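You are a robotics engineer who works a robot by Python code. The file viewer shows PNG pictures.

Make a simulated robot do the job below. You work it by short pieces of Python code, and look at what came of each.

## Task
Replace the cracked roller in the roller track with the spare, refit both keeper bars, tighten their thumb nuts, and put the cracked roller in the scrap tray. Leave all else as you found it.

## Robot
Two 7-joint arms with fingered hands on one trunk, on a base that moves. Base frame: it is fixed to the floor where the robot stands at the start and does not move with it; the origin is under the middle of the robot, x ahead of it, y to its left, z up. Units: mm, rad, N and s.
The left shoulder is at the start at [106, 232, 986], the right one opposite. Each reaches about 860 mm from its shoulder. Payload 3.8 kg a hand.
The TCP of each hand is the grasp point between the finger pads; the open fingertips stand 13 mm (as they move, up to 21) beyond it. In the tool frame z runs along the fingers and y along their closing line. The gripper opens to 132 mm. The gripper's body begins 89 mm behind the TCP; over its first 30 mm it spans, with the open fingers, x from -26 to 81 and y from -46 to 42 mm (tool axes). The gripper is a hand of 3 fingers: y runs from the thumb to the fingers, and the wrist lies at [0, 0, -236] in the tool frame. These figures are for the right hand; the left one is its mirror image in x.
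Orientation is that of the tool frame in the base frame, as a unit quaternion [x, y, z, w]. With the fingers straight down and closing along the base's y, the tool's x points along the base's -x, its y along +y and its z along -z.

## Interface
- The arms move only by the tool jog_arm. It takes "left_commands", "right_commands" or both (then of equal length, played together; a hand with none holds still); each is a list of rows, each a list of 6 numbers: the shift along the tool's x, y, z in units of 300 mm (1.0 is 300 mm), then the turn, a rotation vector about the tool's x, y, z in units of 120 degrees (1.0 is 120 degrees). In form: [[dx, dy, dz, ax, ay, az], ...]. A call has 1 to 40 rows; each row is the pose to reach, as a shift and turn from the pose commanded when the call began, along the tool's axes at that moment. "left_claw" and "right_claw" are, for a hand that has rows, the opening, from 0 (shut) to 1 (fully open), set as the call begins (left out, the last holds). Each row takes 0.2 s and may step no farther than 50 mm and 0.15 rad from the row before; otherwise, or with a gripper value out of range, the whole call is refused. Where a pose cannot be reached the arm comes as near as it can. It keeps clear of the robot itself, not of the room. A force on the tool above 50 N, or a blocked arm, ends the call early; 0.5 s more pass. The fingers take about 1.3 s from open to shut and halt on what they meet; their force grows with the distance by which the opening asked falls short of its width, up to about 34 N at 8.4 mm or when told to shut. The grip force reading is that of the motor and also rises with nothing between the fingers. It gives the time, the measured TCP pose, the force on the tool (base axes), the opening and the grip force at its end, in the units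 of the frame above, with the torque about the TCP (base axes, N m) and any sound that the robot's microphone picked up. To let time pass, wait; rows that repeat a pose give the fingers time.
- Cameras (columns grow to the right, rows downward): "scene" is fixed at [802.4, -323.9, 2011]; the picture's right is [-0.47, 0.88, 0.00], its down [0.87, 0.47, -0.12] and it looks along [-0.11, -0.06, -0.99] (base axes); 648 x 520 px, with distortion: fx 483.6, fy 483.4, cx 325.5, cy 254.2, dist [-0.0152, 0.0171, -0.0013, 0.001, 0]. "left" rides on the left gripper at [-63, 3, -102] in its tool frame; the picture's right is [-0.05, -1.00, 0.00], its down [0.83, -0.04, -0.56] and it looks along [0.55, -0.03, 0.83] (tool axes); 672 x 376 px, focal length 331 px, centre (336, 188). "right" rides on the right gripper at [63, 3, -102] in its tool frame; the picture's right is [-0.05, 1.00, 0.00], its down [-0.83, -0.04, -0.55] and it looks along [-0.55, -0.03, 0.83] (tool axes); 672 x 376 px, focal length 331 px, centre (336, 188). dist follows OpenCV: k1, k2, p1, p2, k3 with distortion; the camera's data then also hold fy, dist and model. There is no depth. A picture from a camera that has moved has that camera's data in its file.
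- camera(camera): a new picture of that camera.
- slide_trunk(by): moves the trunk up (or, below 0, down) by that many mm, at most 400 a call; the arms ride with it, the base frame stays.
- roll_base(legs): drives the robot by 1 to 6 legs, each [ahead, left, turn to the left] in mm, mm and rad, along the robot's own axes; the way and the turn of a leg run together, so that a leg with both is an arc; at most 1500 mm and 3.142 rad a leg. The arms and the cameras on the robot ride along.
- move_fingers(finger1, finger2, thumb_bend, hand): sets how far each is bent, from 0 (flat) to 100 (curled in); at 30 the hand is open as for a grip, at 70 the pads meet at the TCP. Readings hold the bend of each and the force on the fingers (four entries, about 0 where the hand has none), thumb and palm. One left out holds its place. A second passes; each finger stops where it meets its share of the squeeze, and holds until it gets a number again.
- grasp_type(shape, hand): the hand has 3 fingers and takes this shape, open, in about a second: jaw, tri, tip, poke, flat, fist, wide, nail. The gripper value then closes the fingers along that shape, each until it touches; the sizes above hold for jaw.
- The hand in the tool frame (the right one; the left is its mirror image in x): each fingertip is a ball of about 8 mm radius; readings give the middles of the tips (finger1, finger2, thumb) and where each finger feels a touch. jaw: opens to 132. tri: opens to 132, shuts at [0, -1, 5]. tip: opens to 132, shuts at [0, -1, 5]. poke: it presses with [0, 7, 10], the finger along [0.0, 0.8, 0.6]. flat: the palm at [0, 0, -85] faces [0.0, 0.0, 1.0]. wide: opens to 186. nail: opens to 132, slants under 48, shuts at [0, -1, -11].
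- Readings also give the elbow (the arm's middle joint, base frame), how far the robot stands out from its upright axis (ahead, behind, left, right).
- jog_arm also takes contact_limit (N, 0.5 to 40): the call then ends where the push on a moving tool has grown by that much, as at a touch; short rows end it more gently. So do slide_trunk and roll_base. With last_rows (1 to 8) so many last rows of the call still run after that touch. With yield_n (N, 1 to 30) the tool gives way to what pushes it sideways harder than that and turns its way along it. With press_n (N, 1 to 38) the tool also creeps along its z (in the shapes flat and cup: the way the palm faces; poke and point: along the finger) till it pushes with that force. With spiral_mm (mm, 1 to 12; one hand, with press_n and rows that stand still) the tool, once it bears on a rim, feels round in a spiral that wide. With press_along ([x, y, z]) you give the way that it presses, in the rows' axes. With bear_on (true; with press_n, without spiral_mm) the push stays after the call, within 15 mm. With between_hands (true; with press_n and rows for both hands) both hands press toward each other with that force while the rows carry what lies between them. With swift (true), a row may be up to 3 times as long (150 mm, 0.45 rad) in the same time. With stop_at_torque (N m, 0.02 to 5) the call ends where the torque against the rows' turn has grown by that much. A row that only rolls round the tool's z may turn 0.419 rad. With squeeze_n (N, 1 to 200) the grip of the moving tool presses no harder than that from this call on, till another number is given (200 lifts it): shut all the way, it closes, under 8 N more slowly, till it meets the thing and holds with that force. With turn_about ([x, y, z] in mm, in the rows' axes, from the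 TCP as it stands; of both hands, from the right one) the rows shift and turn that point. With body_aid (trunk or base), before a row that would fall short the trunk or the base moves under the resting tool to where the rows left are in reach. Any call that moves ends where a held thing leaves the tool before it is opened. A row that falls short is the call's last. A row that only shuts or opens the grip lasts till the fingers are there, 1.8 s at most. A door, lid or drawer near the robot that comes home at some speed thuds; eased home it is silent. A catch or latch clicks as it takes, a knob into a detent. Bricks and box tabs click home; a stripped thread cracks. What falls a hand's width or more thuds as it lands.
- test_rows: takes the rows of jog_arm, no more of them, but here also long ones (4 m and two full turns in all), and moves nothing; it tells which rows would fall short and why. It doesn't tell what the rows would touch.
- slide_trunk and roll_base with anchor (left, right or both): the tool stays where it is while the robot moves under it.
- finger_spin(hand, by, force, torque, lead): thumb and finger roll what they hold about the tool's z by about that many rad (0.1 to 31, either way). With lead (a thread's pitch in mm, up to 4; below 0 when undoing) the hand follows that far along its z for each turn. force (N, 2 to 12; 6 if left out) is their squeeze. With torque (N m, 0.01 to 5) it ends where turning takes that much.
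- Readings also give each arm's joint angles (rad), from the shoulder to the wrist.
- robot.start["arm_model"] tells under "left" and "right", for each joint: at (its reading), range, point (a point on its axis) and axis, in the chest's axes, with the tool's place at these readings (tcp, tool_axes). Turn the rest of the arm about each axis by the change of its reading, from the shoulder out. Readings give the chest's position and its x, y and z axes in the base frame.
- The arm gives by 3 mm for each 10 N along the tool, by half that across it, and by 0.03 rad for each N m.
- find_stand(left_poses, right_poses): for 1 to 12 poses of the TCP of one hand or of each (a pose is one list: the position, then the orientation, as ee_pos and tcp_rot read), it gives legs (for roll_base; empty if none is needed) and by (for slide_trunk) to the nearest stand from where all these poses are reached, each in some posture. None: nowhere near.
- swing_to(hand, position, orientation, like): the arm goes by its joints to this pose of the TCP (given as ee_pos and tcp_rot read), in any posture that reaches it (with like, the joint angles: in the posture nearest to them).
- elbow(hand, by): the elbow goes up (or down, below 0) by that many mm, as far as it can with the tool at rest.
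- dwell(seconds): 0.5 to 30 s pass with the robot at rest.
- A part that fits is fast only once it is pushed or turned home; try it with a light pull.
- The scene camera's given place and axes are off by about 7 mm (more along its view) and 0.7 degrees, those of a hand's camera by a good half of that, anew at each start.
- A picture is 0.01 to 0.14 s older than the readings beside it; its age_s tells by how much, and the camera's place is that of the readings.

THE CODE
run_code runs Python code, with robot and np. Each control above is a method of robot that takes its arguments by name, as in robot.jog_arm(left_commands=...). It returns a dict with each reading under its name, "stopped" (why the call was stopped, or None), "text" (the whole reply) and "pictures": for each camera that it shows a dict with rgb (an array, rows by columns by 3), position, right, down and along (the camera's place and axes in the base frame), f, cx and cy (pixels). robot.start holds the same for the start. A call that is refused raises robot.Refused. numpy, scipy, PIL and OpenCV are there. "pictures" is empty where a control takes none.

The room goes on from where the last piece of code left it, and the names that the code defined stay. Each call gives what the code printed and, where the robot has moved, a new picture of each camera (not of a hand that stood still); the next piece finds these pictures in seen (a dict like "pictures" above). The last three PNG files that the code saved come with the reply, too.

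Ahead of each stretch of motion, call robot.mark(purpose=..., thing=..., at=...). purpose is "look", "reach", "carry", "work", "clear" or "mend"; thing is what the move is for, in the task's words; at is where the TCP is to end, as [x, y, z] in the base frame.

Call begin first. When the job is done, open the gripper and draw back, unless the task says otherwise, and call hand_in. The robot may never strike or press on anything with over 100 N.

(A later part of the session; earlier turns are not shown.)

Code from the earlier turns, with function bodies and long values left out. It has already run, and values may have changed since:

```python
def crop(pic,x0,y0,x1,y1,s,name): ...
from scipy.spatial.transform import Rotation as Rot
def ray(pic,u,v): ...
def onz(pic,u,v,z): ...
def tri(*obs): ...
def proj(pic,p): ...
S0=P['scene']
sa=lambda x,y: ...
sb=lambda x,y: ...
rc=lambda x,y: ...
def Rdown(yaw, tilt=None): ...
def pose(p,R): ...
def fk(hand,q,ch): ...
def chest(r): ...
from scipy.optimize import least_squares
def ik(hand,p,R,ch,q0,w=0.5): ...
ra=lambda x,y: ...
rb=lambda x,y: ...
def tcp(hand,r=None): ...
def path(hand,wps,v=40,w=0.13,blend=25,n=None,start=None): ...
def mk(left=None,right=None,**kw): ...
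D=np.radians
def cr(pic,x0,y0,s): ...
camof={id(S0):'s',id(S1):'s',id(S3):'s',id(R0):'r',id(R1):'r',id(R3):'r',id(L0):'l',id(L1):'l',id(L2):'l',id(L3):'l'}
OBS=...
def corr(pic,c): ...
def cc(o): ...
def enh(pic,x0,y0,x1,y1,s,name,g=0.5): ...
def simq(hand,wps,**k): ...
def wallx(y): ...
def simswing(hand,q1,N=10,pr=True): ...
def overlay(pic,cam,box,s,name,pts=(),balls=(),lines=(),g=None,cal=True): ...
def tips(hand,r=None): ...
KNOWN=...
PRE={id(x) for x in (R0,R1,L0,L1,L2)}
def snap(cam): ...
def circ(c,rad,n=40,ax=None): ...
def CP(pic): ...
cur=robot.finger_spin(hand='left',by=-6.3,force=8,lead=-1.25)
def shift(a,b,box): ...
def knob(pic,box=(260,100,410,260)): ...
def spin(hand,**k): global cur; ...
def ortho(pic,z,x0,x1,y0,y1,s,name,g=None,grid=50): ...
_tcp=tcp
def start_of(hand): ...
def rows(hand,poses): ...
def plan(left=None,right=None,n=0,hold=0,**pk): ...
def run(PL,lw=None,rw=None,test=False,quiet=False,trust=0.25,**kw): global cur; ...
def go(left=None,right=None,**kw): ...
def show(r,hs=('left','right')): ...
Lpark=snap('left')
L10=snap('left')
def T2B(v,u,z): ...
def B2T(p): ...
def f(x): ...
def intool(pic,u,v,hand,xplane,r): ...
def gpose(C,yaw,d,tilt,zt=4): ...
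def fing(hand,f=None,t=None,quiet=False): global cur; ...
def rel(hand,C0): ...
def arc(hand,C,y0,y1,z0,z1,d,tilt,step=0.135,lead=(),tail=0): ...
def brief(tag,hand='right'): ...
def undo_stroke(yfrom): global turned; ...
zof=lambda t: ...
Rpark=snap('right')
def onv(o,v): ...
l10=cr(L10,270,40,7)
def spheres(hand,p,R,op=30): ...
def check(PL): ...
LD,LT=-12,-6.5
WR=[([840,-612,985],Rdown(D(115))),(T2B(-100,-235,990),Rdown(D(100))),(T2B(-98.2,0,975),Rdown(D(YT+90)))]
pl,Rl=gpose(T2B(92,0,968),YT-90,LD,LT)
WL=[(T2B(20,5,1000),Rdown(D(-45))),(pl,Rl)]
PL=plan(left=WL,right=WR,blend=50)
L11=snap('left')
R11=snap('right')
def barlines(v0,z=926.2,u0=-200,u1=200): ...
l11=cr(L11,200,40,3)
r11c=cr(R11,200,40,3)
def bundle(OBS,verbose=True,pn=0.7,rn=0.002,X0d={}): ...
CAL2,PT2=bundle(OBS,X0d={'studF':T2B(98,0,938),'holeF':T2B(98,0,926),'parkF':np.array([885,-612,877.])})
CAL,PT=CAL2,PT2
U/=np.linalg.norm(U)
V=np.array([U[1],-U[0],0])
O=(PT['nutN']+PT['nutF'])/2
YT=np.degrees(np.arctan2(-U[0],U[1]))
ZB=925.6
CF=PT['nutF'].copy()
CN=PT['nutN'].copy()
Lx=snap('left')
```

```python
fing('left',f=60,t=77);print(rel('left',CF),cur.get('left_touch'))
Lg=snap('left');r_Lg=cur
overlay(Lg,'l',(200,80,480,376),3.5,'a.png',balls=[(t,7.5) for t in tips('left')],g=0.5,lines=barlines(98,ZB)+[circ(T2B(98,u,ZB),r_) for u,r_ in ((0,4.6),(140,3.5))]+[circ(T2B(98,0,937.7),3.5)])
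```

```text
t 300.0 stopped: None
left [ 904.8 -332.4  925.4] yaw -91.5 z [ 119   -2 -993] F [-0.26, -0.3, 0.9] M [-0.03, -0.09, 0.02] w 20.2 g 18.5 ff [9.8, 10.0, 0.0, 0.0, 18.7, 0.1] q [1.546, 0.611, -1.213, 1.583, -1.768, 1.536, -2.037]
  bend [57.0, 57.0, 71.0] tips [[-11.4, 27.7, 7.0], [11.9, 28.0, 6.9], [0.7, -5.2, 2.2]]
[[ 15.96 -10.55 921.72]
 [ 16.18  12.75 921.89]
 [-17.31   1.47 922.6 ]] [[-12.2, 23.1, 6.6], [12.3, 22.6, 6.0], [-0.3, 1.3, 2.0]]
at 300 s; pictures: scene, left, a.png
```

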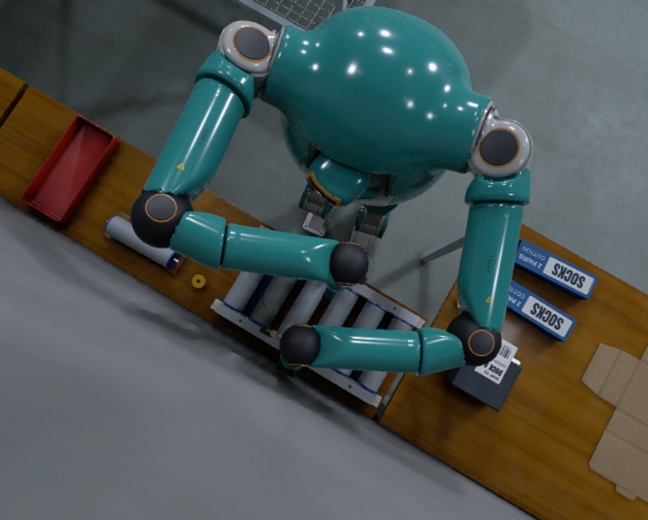

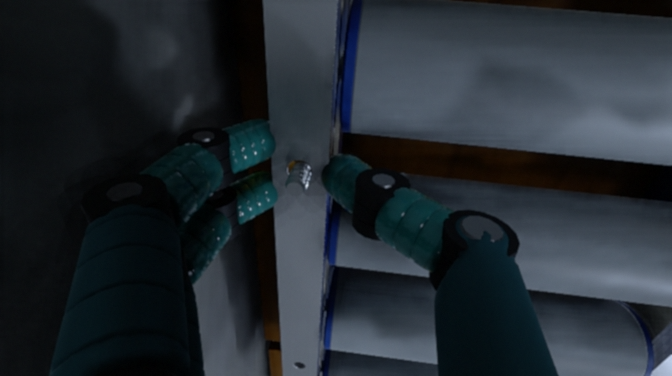

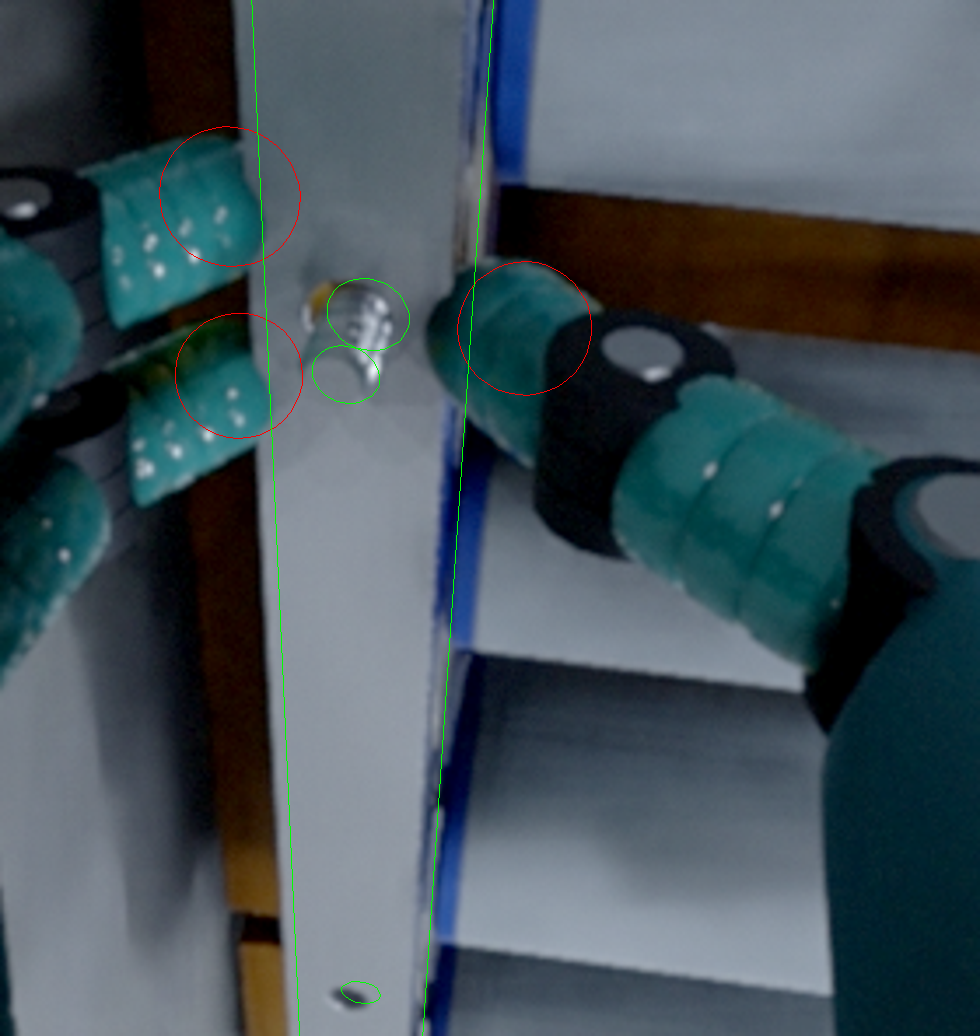

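```python
pB_far,RB_far=start_of('left');pB_far_meas=_tcp('left')
robot.mark(purpose='carry',thing='far keeper bar',at=T2B(50,200,1000).tolist())
go(left=[(pB_far+[0,0,30],RB_far)],v=4,contact_limit=8,hold=2);print(rel('left',CF))
Lh=snap('left');Rx=snap('right');r_Lh=cur
dz=30
overlay(Lh,'l',(200,0,480,376),3,'a.png',balls=[(t,7.5) for t in tips('left')],g=0.5,lines=barlines(98,ZB+dz)+[circ(T2B(98,u,ZB+dz),r_) for u,r_ in ((0,4.6),(140,3.5))])
```

```text
t 302.6 stopped: None
left [ 905.  -331.7  955.6] yaw -91.6 z [ 113   -2 -994] F [0.02, 0.06, -2.23] M [0.0, 0.02, 0.01] w 20.2 g 19.8 ff [9.8, 9.6, 0.0, 0.0, 19.2, 0.1] q [1.588, 0.625, -1.185, 1.587, -1.723, 1.578, -2.04]
[[ 15.32 -10.98 951.56]
 [ 16.22  12.62 951.4 ]
 [-17.84   0.68 952.75]]
at 303 s; pictures: scene, left, a.png
```

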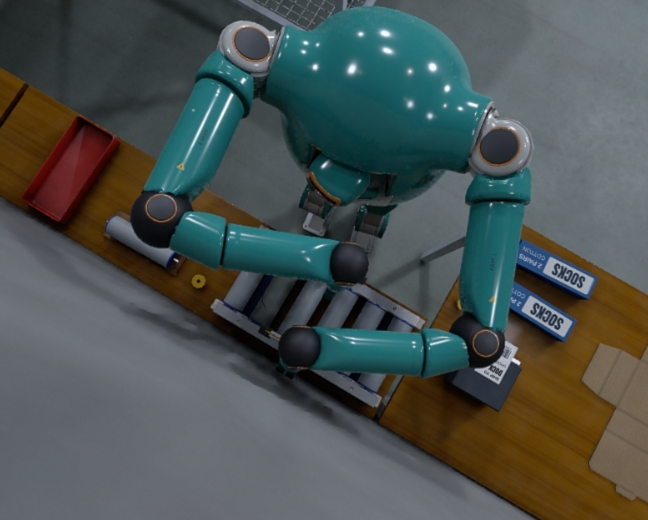

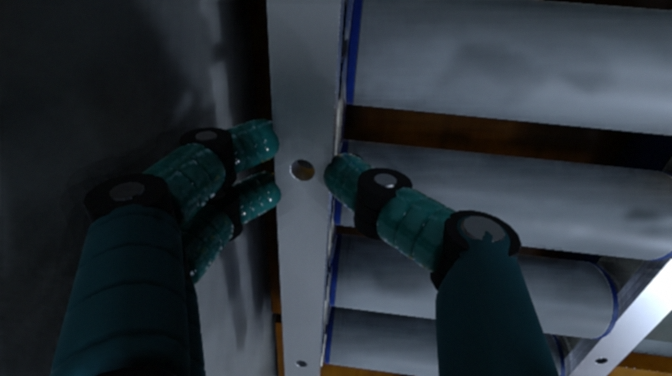

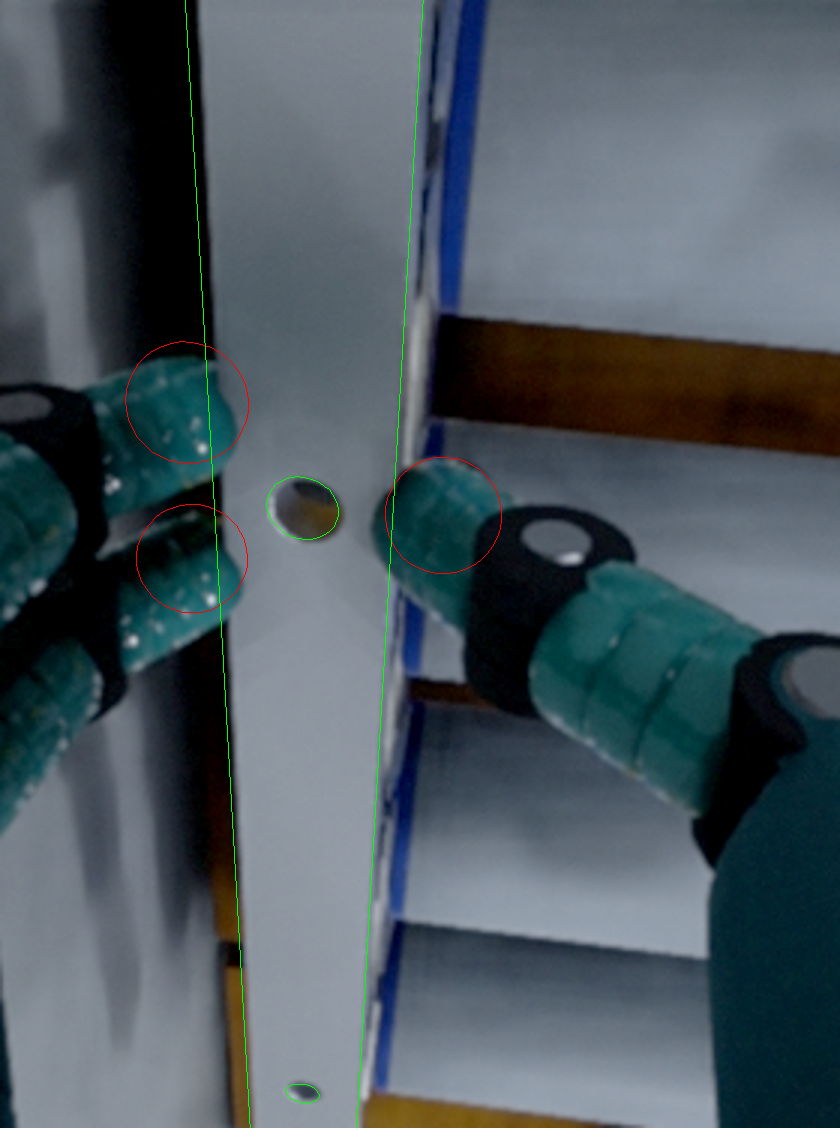

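```python
pw,Rw_=gpose(T2B(55,215,1000),YT-90,LD,LT)
RB_near=Rdown(D(YT+90));pB_near=T2B(-98,0,928.5)
PL=plan(left=[(pB_far+[-12,12,52],RB_far),(pw,RB_far)],right=[(T2B(-98,0,950),RB_near),(T2B(-98,0,940),RB_near)],blend=25,v=30);check(PL);run(PL,test=True)
run(PL)
robot.mark(purpose='reach',thing='near keeper bar',at=pB_near.tolist())
go(right=[(pB_near,RB_near)],v=5,contact_limit=4,squeeze_n=28);print(rel('right',CN))
Rx=snap('right')
overlay(Rx,'r',(200,0,480,376),3,'a.png',balls=[(t,7.5) for t in tips('right')],g=0.6,lines=barlines(-98,ZB)+[circ(T2B(-98,u,ZB),r_) for u,r_ in ((0,4.6),(140,3.5))])
```

```text
wall {'left': np.float64(8.0), 'right': np.float64(176.0)} hands 37.6
10 rows every row is in reach
t 305.0 stopped: None
left [ 866.9 -115.2 1002.5] yaw -91.6 z [ 113   -2 -994] F [1.1, 0.2, -3.3] M [0.0, 0.06, 0.0] w 20.2 g 18.9 ff [9.7, 9.6, 0.0, 0.1, 19.3, 0.0] q [1.44, 1.208, -1.038, 1.819, -1.571, 1.585, -2.386]
right [ 722.5 -327.3  939.4] yaw 88.4 z [   -3    -3 -1000] F [-1.1, 0.8, 0.0] M [-0.03, -0.05, 0.01] w 40.0 g 0.1 ff [0.0, 0.0, 0.0, 0.1, 0.0, 0.0] q [1.906, 0.476, -1.524, 1.929, -1.449, 1.297, 1.99]
t 306.3 stopped: None
right [ 719.9 -327.8  928.9] yaw 88.4 z [   -1    -4 -1000] F [0.1, 0.3, -0.2] M [0.0, 0.02, -0.01] w 40.0 g 0.0 ff [0.0, 0.0, 0.1, 0.1, 0.0, 0.1] q [1.904, 0.468, -1.555, 1.932, -1.466, 1.267, 2.0]
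[[-28.92 -12.49 924.69]
 [-29.34  11.21 924.79]
 [ 28.47  -0.73 925.06]]
at 306 s; pictures: scene, right, left, a.png
```

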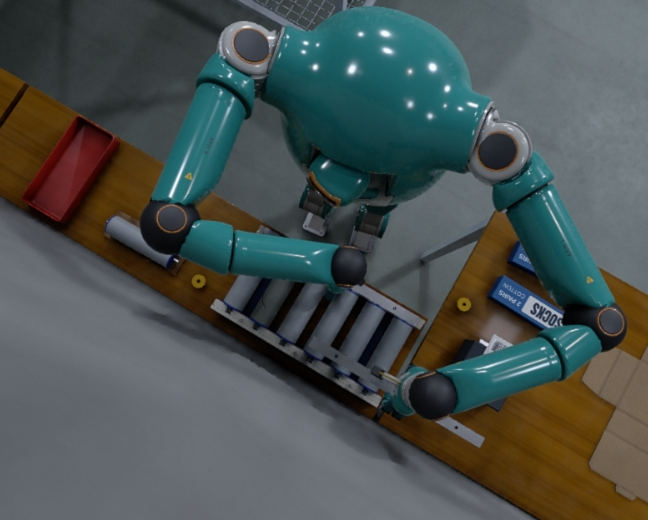

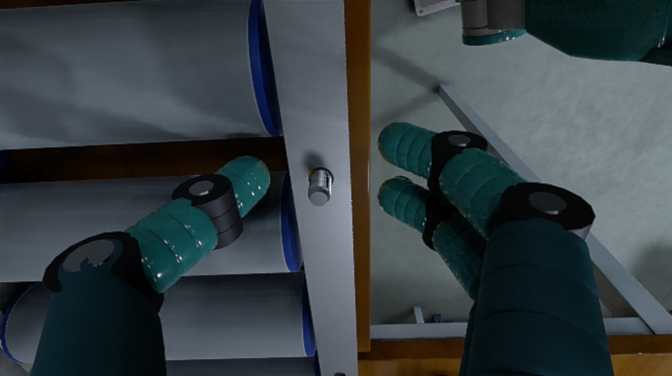

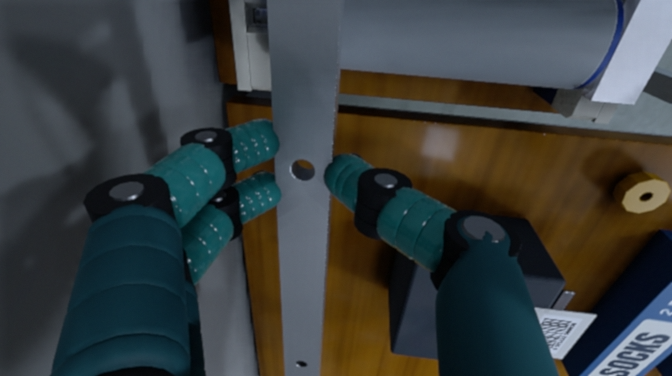

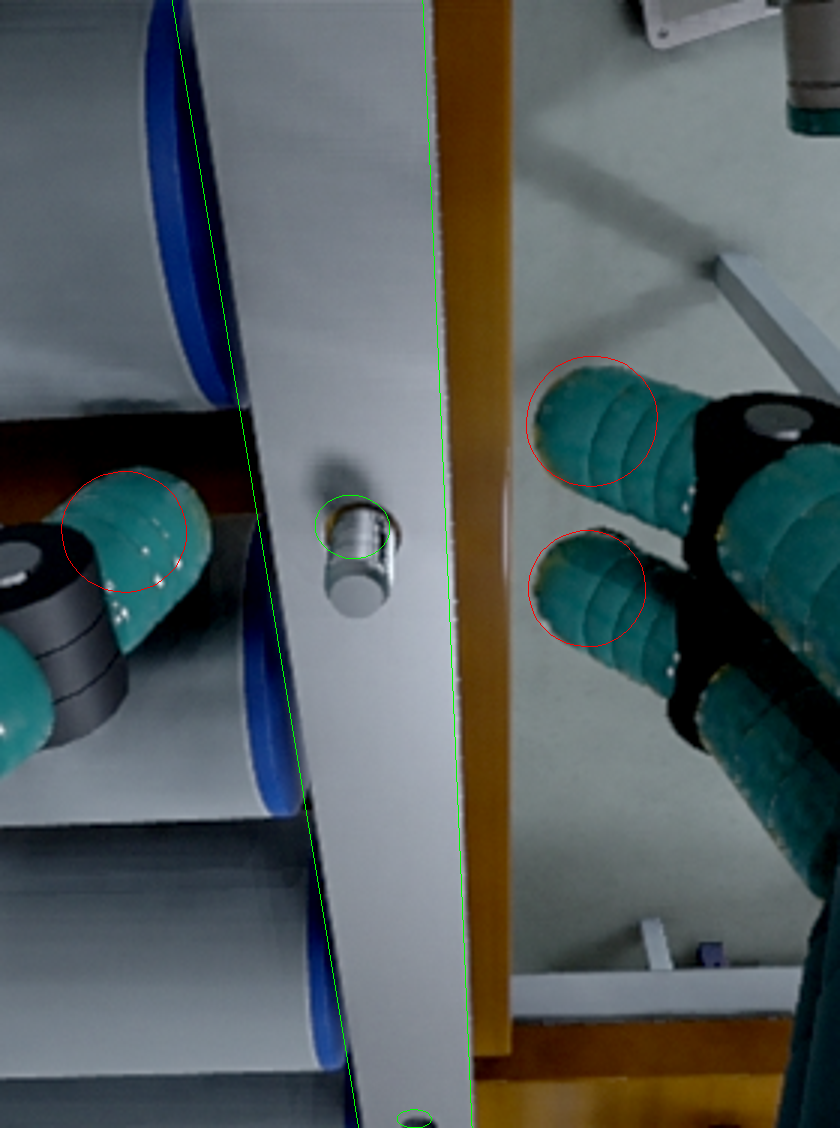

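```python
pB_near=T2B(-98,0.5,927.7)
run({'right':[(pB_near,RB_near)]*3},rw=0,squeeze_n=26);print(rel('right',CN),cur['right_fingertips'])
Rg=snap('right');r_Rg=cur
robot.mark(purpose='carry',thing='near keeper bar',at=[750,-755,873])
pB_near,RB_near=start_of('right')
go(right=[(pB_near+[0,0,30],RB_near)],v=4,contact_limit=8,hold=2);print(rel('right',CN))
Rh=snap('right');r_Rh=cur
overlay(Rg,'r',(200,0,480,376),3,'a.png',g=0.6)
overlay(Rh,'r',(200,0,480,376),3,'b.png',balls=[(t,7.5) for t in tips('right')],g=0.6,lines=barlines(-98,ZB+30)+[circ(T2B(-98,u,ZB+30),r_) for u,r_ in ((0,4.6),(140,3.5))])
```

```text
t 307.4 stopped: None
right [ 720.5 -327.7  926.7] yaw 88.4 z [   -3    -3 -1000] F [0.36, 0.11, 0.15] M [-0.01, -0.04, 0.0] w 19.1 g 0.0 ff [1.2, 0.5, 0.1, 0.1, 0.7, 0.1] q [1.902, 0.464, -1.555, 1.93, -1.468, 1.267, 2.0]
[[-18.13 -12.46 921.08]
 [-19.35  12.04 921.62]
 [ 18.46  -0.11 922.75]] [[12.2, 17.4, 5.7], [-12.3, 18.6, 5.1], [-0.1, -19.2, 3.9]]
t 309.9 stopped: None
right [ 721.5 -325.8  957.7] yaw 88.4 z [   -3    -3 -1000] F [-0.16, 0.13, -2.21] M [0.0, -0.01, 0.02] w 19.6 g 26.2 ff [11.4, 11.2, 0.0, 0.1, 22.5, 0.0] q [1.944, 0.489, -1.506, 1.93, -1.405, 1.307, 1.983]
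[[-14.68 -10.62 952.88]
 [-14.11  13.78 952.91]
 [ 18.01   1.41 954.35]]
at 310 s; pictures: scene, right, a.png, b.png
```

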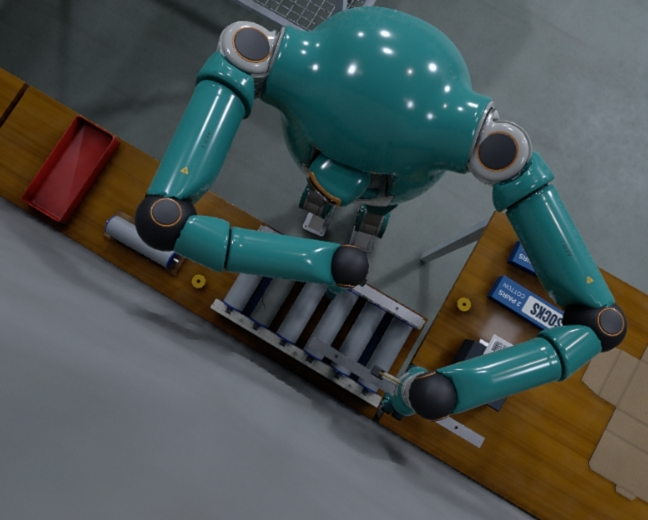

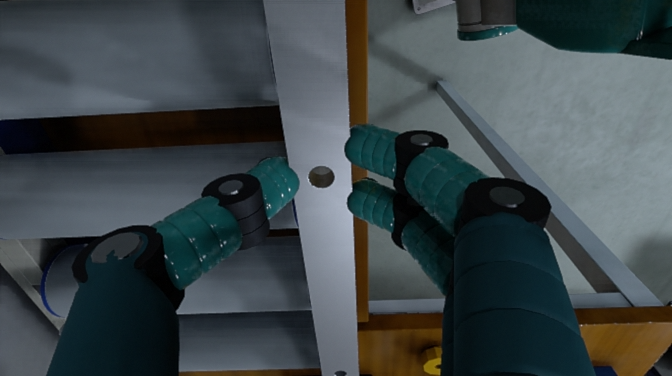

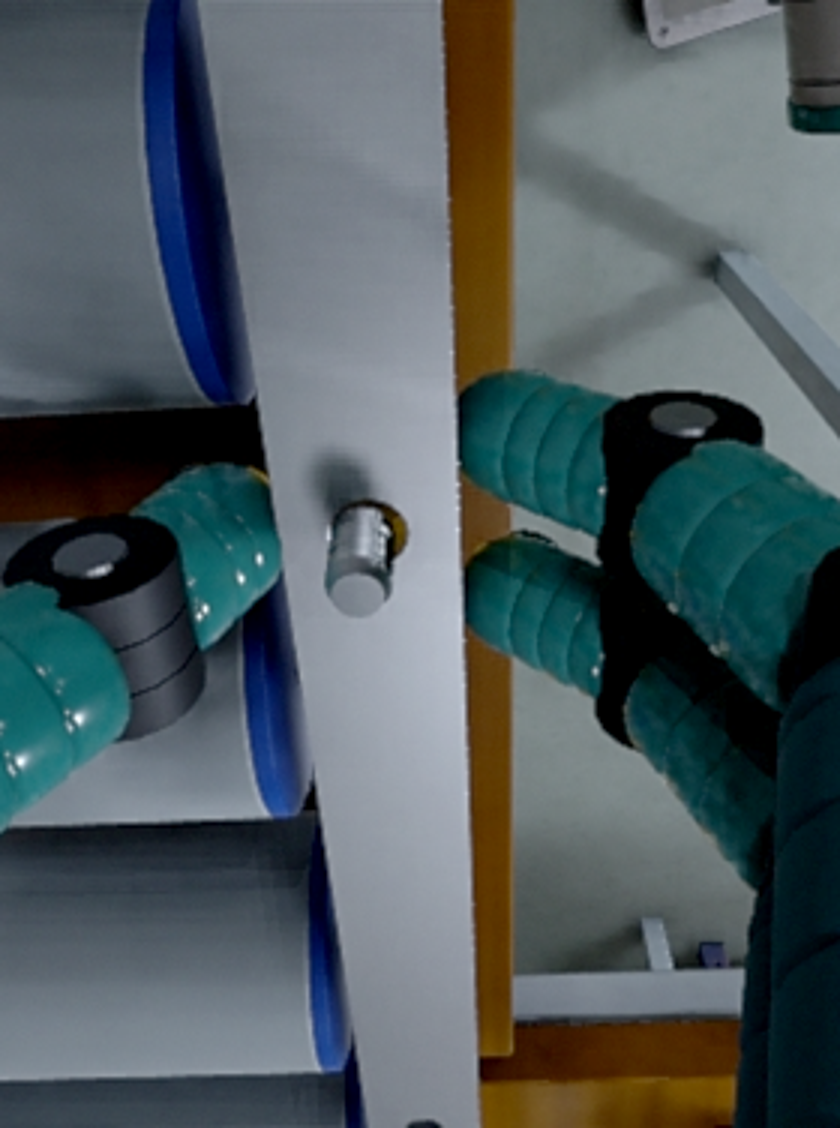

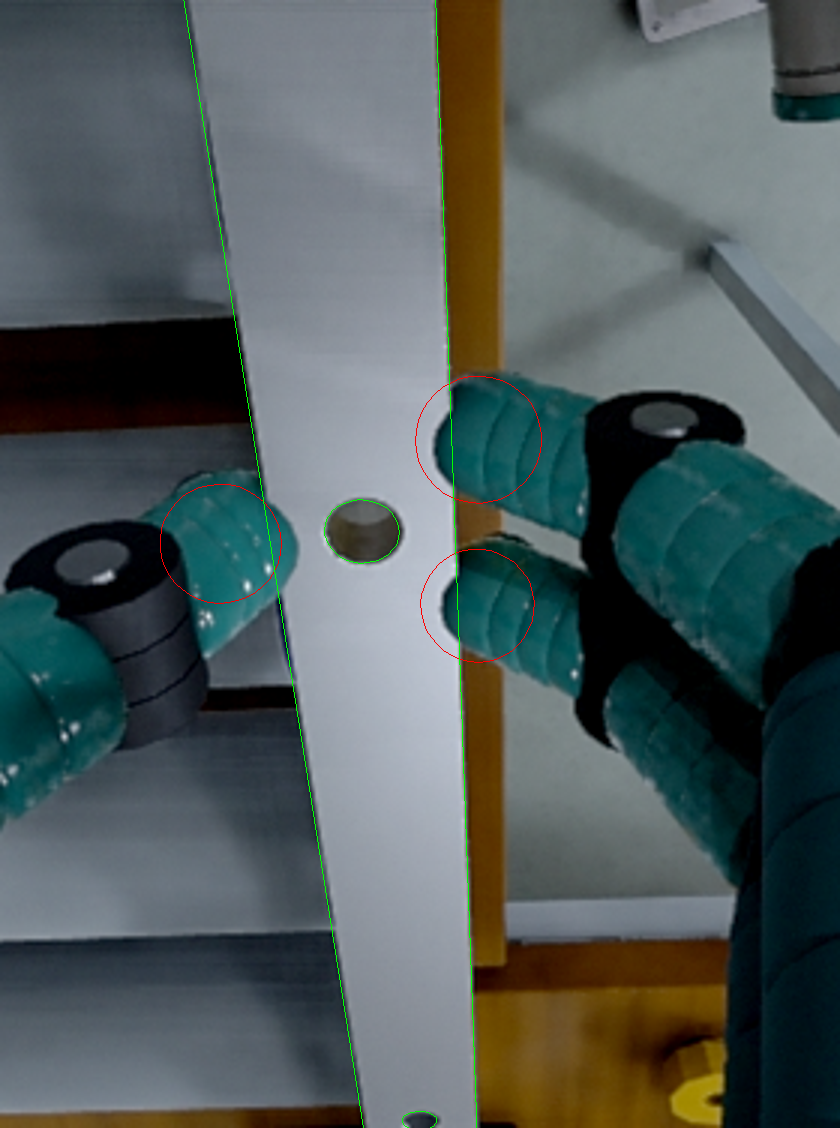

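```python
Rp=Rdown(D(YT+90-15));pp_=T2B(-42.5,-412,0)
W=[(pB_near+[0,-15,45],RB_near),(pp_+[0,12,972],Rp),(pp_+[0,0,945],Rp)]
go(right=W,test=True);go(right=W,blend=20,v=38)
Rx=snap('right');Sx=snap('scene')
def barpoly(c,ang,z):
    a=np.cos(D(ang))*U+np.sin(D(ang))*V;b=np.cos(D(ang))*V-np.sin(D(ang))*U;c=np.array([c[0],c[1],z])
    return [c+s*200*a+t*11*b for s,t in ((1,1),(1,-1),(-1,-1),(-1,1),(1,1))]
overlay(Sx,'s',(10,100,290,340),4,'a.png',g=0.7,lines=[barpoly(pp_,15,865),barpoly(pp_,15,900)])
overlay(Rx,'r',(0,0,672,376),2,'b.png',g=0.7,lines=[barpoly(pp_,15,865),barpoly(pp_,15,907)])
```

```text
14 rows every row is in reach
t 313.2 stopped: None
right [ 765.  -741.   944.1] yaw 73.2 z [    4     5 -1000] F [0.6, 0.1, -2.3] M [0.01, 0.01, -0.04] w 18.4 g 26.0 ff [11.5, 10.4, 0.0, 0.0, 21.9, 0.0] q [1.597, 1.876, -1.609, 2.384, -1.496, 1.227, 1.255]
at 313 s; pictures: scene, right, a.png, b.png
```

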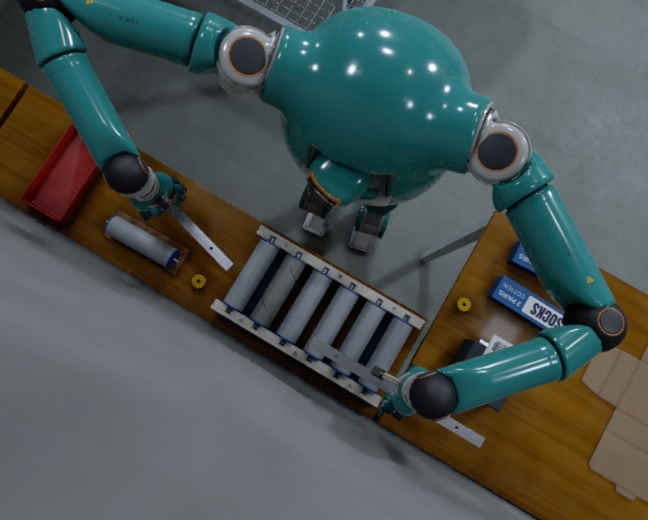

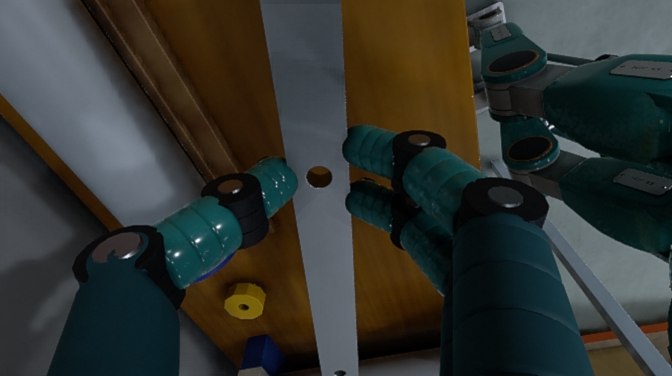

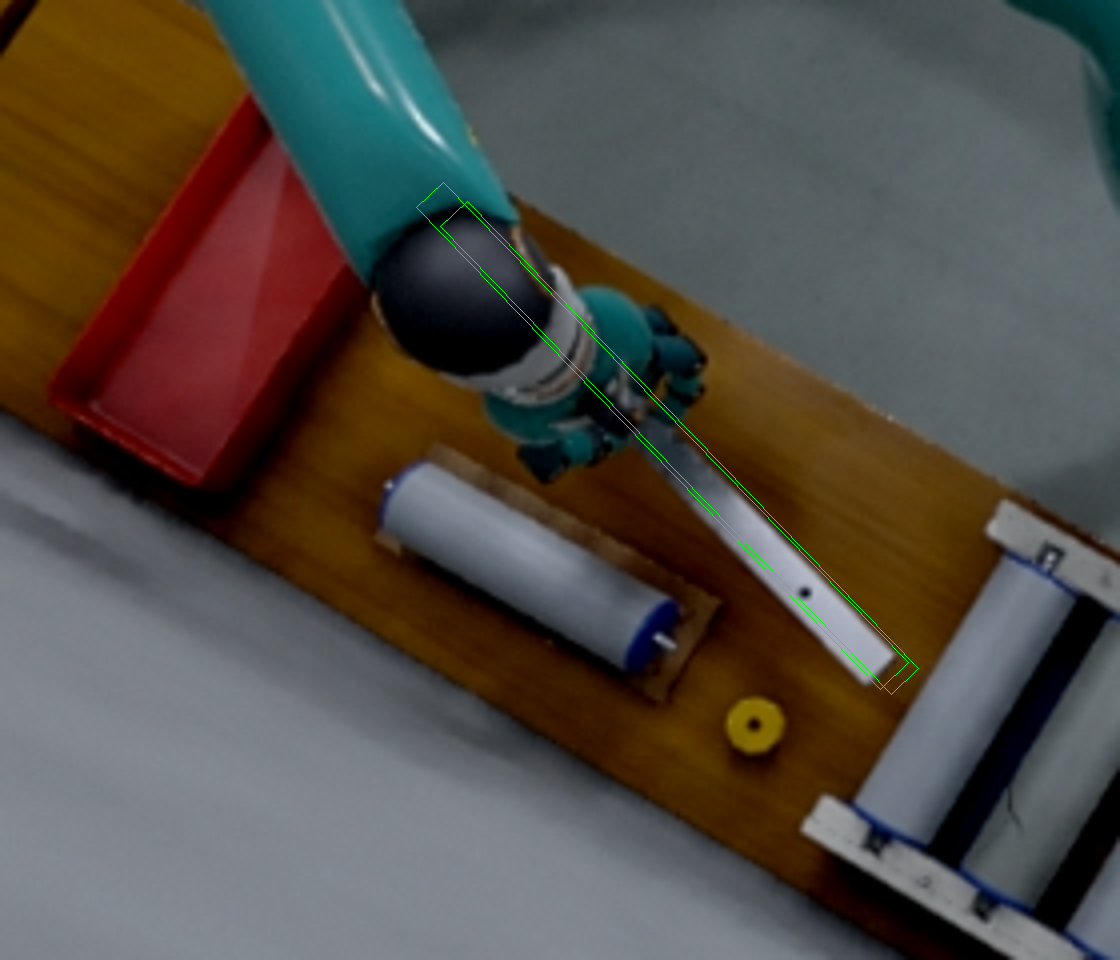

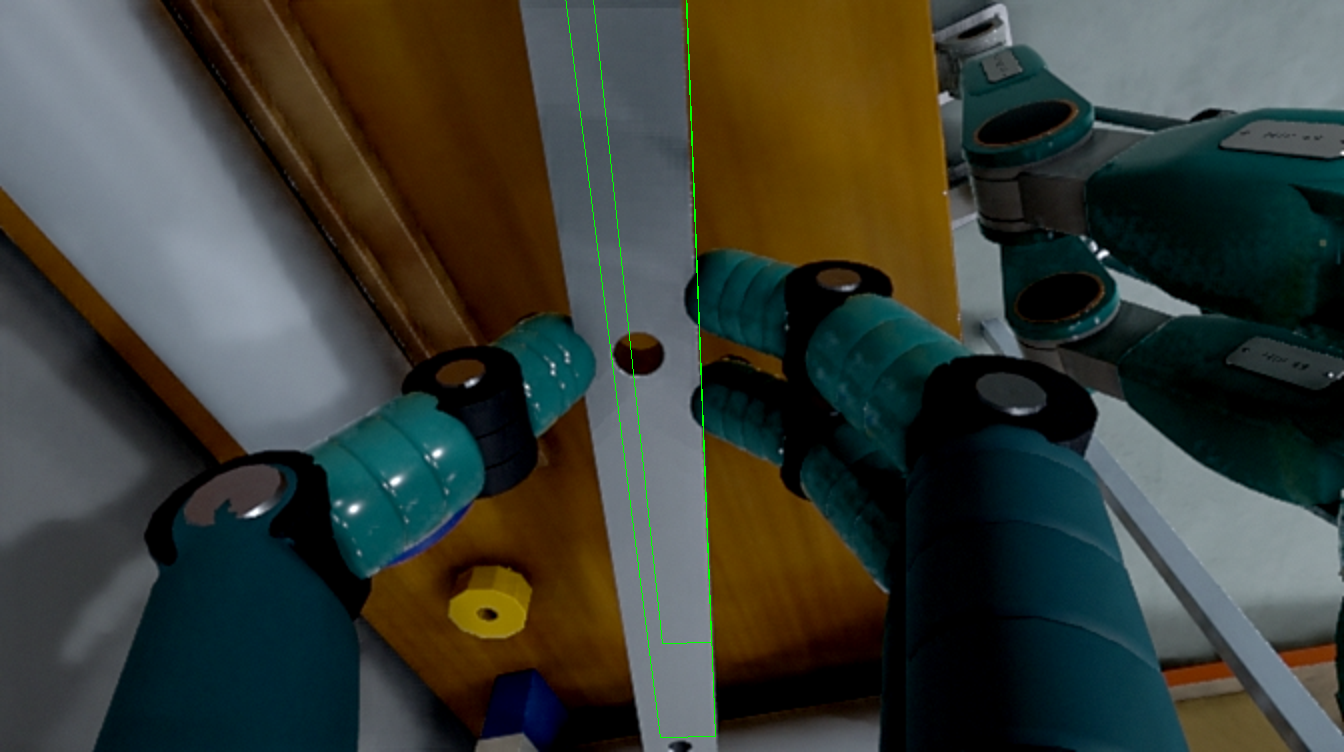

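```python
overlay(S0,'s',(10,100,290,340),4,'a.png',g=0.7,lines=[barpoly(pp_,15,865),barpoly(pp_,15,900)])
go(right=[(pp_+[0,0,864],Rp)],v=5,contact_limit=4)
print(cur['right_fingertips'])
```

```text
t 317.2 stopped: stopped in row 18 (right hand): the force on the tool changed by as much as was asked; the commanded pose now lies on the row's line, as far along as the tool got
right [ 765.3 -740.4  875.4] yaw 73.2 z [    3     2 -1000] F [0.8, 0.6, -2.1] M [0.01, 0.0, -0.01] w 18.3 g 26.1 ff [12.2, 10.5, 0.0, 0.1, 22.4, 0.1] q [1.452, 1.74, -1.726, 2.327, -1.7, 1.054, 1.34]
[[12.7, 14.1, 5.1], [-12.1, 14.3, 4.8], [0.3, -17.8, 3.3]]
at 317 s; pictures: scene, right, a.png
```

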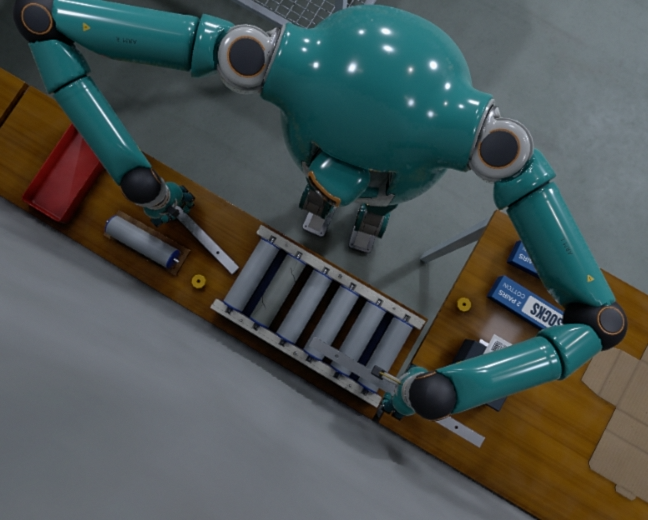

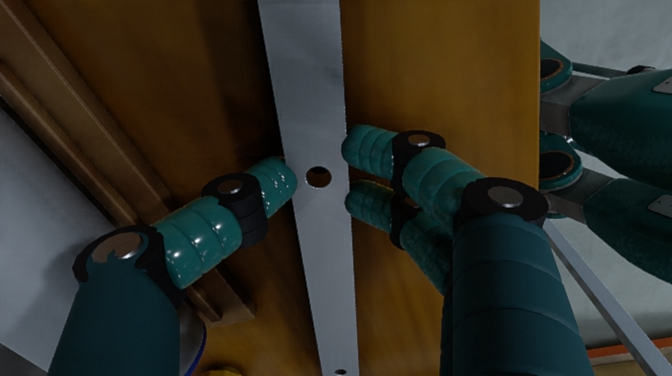

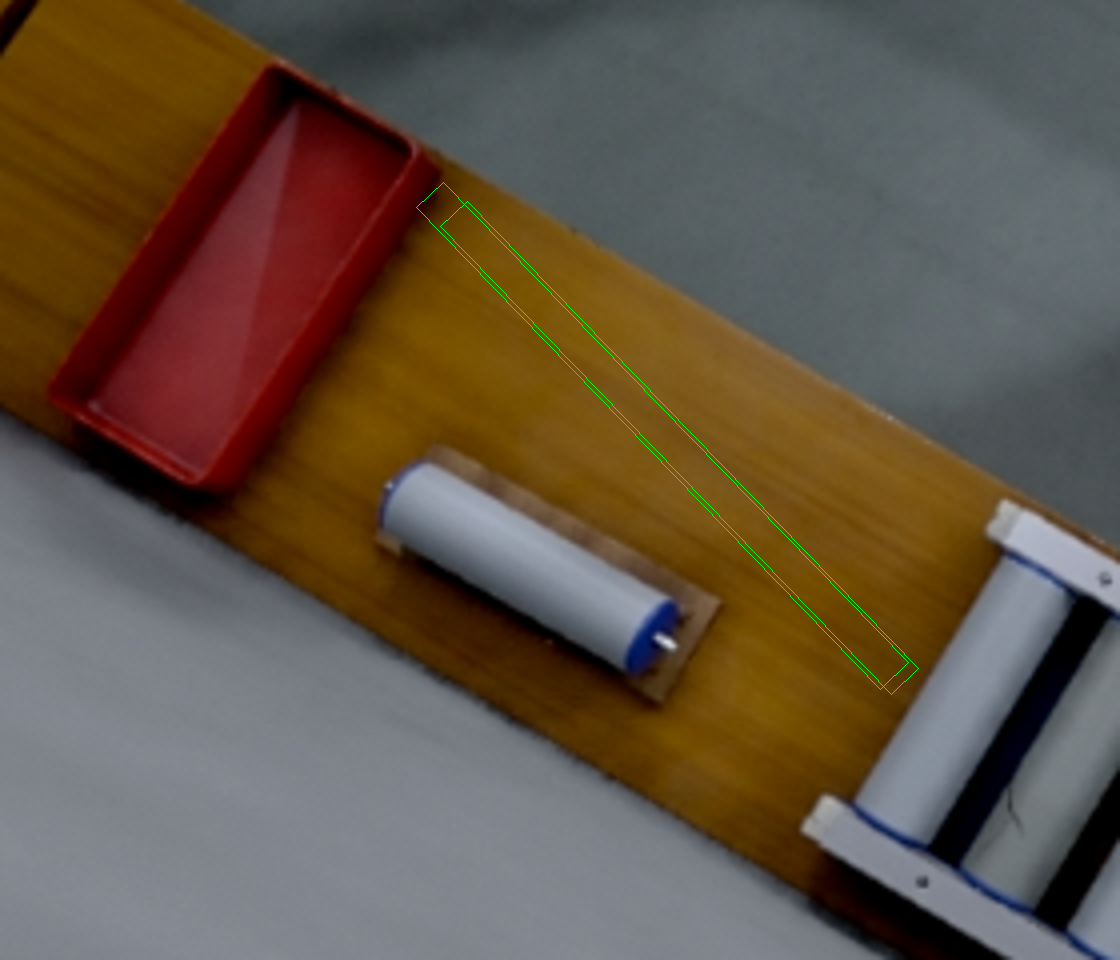

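```python
p,R=tcp('right')
run({'right':[(p+[0,0,-2.7],R)]*3})
Rset=snap('right');r_set=cur
pBar_park,RBar_park=start_of('right')
if cur['right_mean force'][2]>-0.8:
    robot.mark(purpose='clear',thing='near keeper bar',at=(pBar_park+[0,0,70]).tolist())
    run({'right':[(pBar_park,RBar_park)]*2+[(pBar_park+[0,0,z],RBar_park) for z in (5,20,45,68,78)]},rw=44)
    Rbp=snap('right');r_bp=cur
```

```text
t 317.8 stopped: None
right [ 765.1 -740.4  875.1] yaw 73.3 z [    4     1 -1000] F [0.57, 0.18, 5.1] M [-0.03, 0.0, -0.02] w 18.4 g 25.7 ff [16.4, 10.8, 0.1, 0.1, 26.1, 0.1] q [1.45, 1.74, -1.724, 2.327, -1.705, 1.052, 1.342]
t 320.9 stopped: None
right [ 765.5 -742.1  948.7] yaw 73.3 z [    3     0 -1000] F [-0.1, -0.5, -0.3] M [0.0, 0.0, 0.02] w 42.3 g 0.1 ff [0.1, 0.0, 0.0, 0.0, 0.0, 0.0] q [1.569, 1.859, -1.592, 2.367, -1.491, 1.232, 1.251]
at 321 s; pictures: scene, right
```

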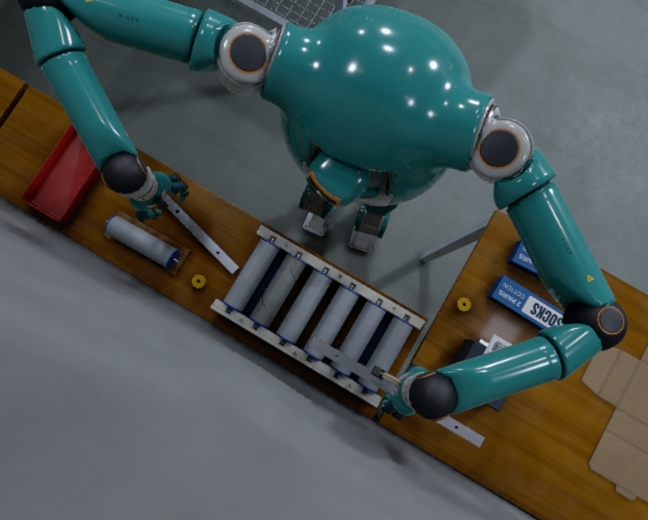

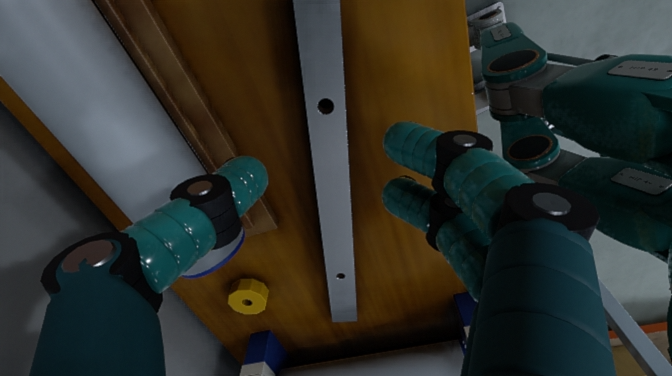

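```python
RR=Rdown(D(YT+180));UC=-105.0
W=[(T2B(-35,-380,990),Rdown(D(88))),(T2B(0,UC,985),RR)]
PL=plan(right=W,blend=40);check(PL);run(PL,test=True)
robot.mark(purpose='reach',thing='cracked roller',at=T2B(0,UC,914.5).tolist())
run(PL,rw=52)
R12=snap('right');r12=cur;S12=snap('scene')
def rollerlines(u,z=907,v0=0,L=84,rad=24):
    th=np.linspace(0,2*np.pi,50)
    return [[T2B(v0+s*L,u+rad*np.cos(t),z+rad*np.sin(t)) for t in th] for s in (-1,1)]+[[T2B(v0-97.5,u,z),T2B(v0+97.5,u,z)]]
overlay(R12,'r',(150,0,520,376),3,'a.png',g=0.6,balls=[(t,7.5) for t in tips('right')],lines=rollerlines(UC))
enh(R12,270,230,400,330,9,'b.png',g=0.7)
```

```text
wall {'left': np.float64(47.0), 'right': np.float64(60.0)} hands 186.5
17 rows every row is in reach
t 324.7 stopped: None
right [ 816.9 -435.3  983.9] yaw 178.4 z [   -4    -8 -1000] F [-0.4, 0.1, 0.2] M [0.02, -0.01, -0.01] w 51.1 g 0.2 ff [0.0, 0.0, 0.0, 0.1, 0.1, 0.0] q [1.805, 0.855, -1.443, 1.948, -1.396, 1.415, 0.052]
at 325 s; pictures: scene, right, a.png, b.png
```

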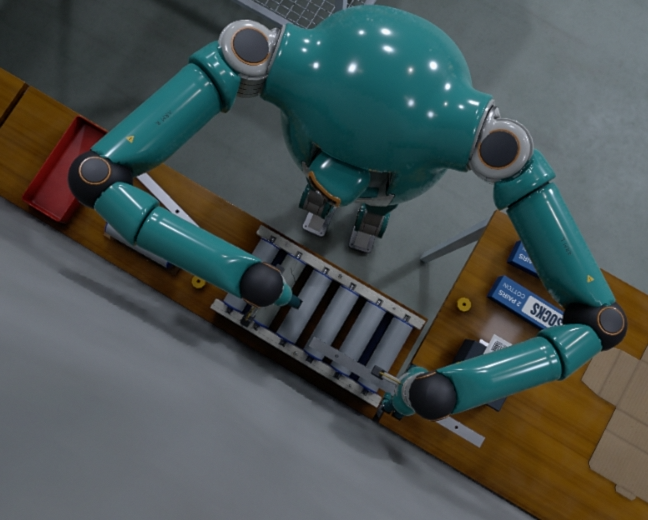

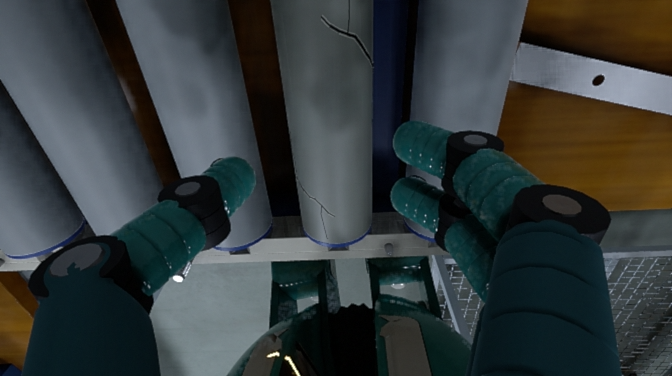

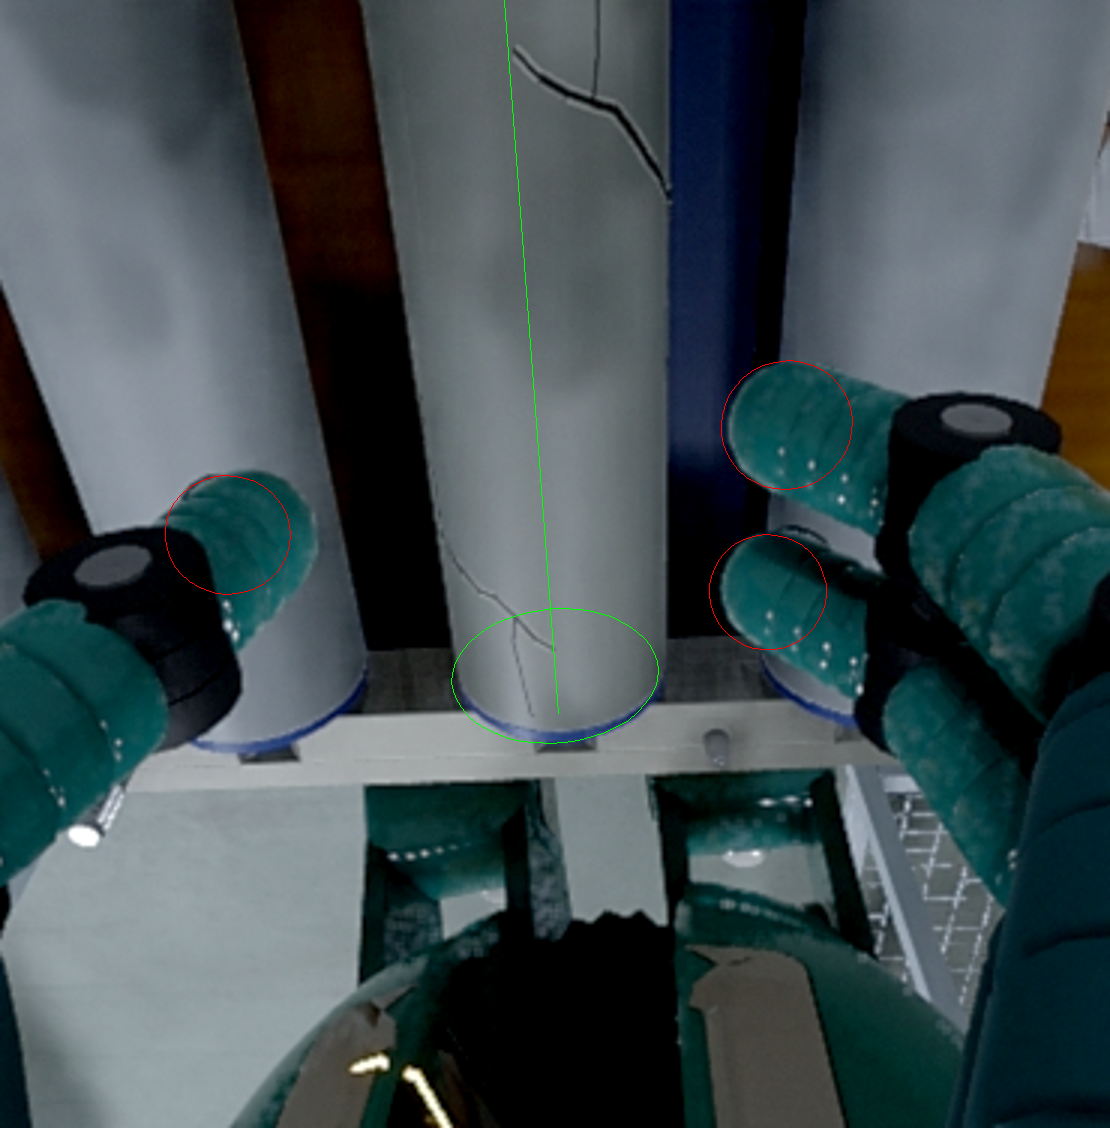

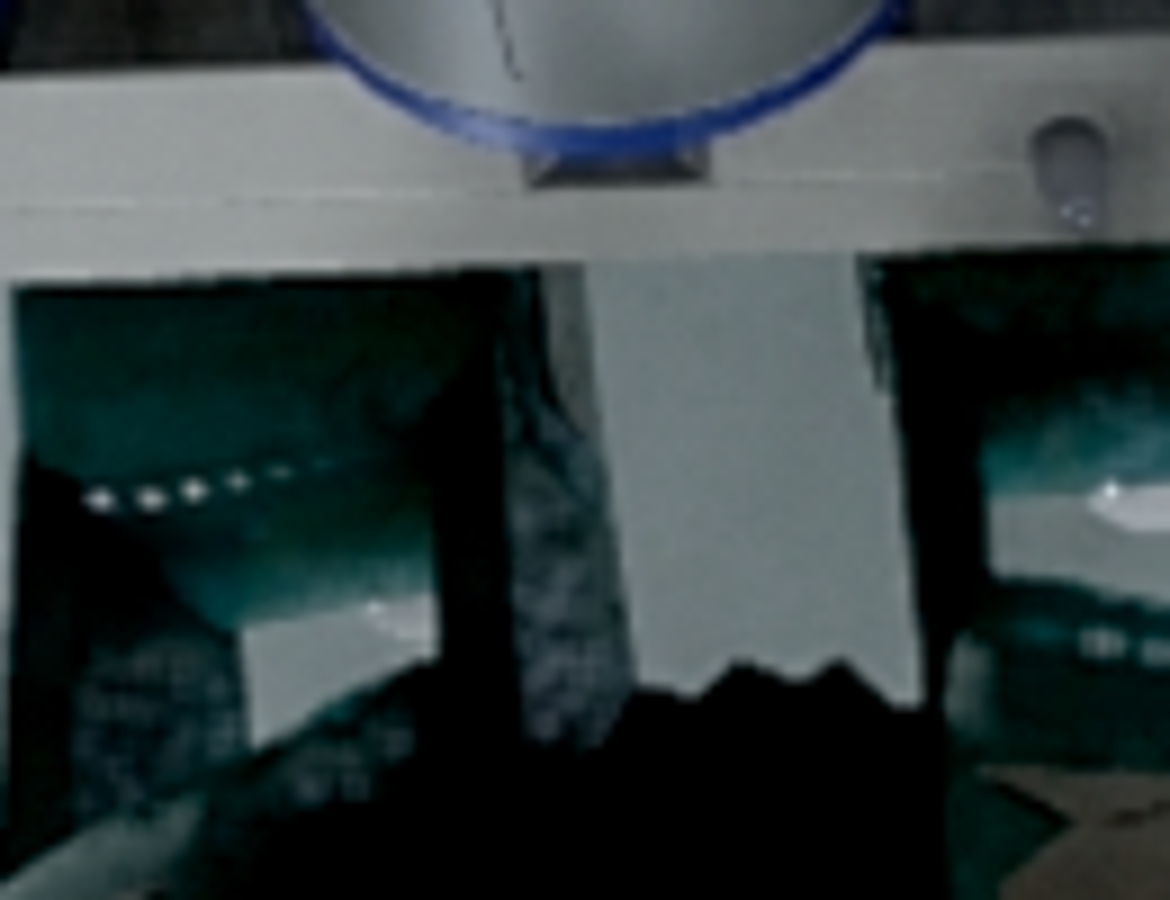

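```python
pRol=T2B(0,-105,914.5)
go(right=[(T2B(0,-105,945),RR)],v=25)
go(right=[(pRol,RR)],v=5,contact_limit=4)
print([B2T(t) for t in tips('right')])
Rx=snap('right');overlay(Rx,'r',(150,0,520,376),3,'a.png',g=0.6,balls=[(t,7.5) for t in tips('right')],lines=rollerlines(UC))
```

```text
t 325.7 stopped: None
right [ 815.6 -436.3  944.2] yaw 178.4 z [   -4    -6 -1000] F [0.5, 0.8, 0.3] M [-0.02, -0.01, -0.01] w 51.1 g 0.1 ff [0.0, 0.1, 0.0, 0.0, 0.0, 0.0] q [1.74, 0.829, -1.484, 1.958, -1.484, 1.363, 0.079]
t 328.5 stopped: stopped in row 9 (right hand): the force on the tool changed by as much as was asked; the commanded pose now lies on the row's line, as far along as the tool got
right [ 815.2 -435.4  914.4] yaw 178.4 z [   -2    -2 -1000] F [-0.7, 2.1, 1.6] M [-0.12, -0.01, -0.03] w 50.4 g 0.0 ff [1.7, 1.4, 0.0, 0.0, 0.1, 0.0] q [1.693, 0.801, -1.515, 1.946, -1.548, 1.326, 0.091]
[array([  10.41, -138.15,  908.75]), array([ -13.3 , -137.68,  908.49]), array([ -0.89, -69.36, 909.73])]
at 329 s; pictures: scene, right, a.png
```

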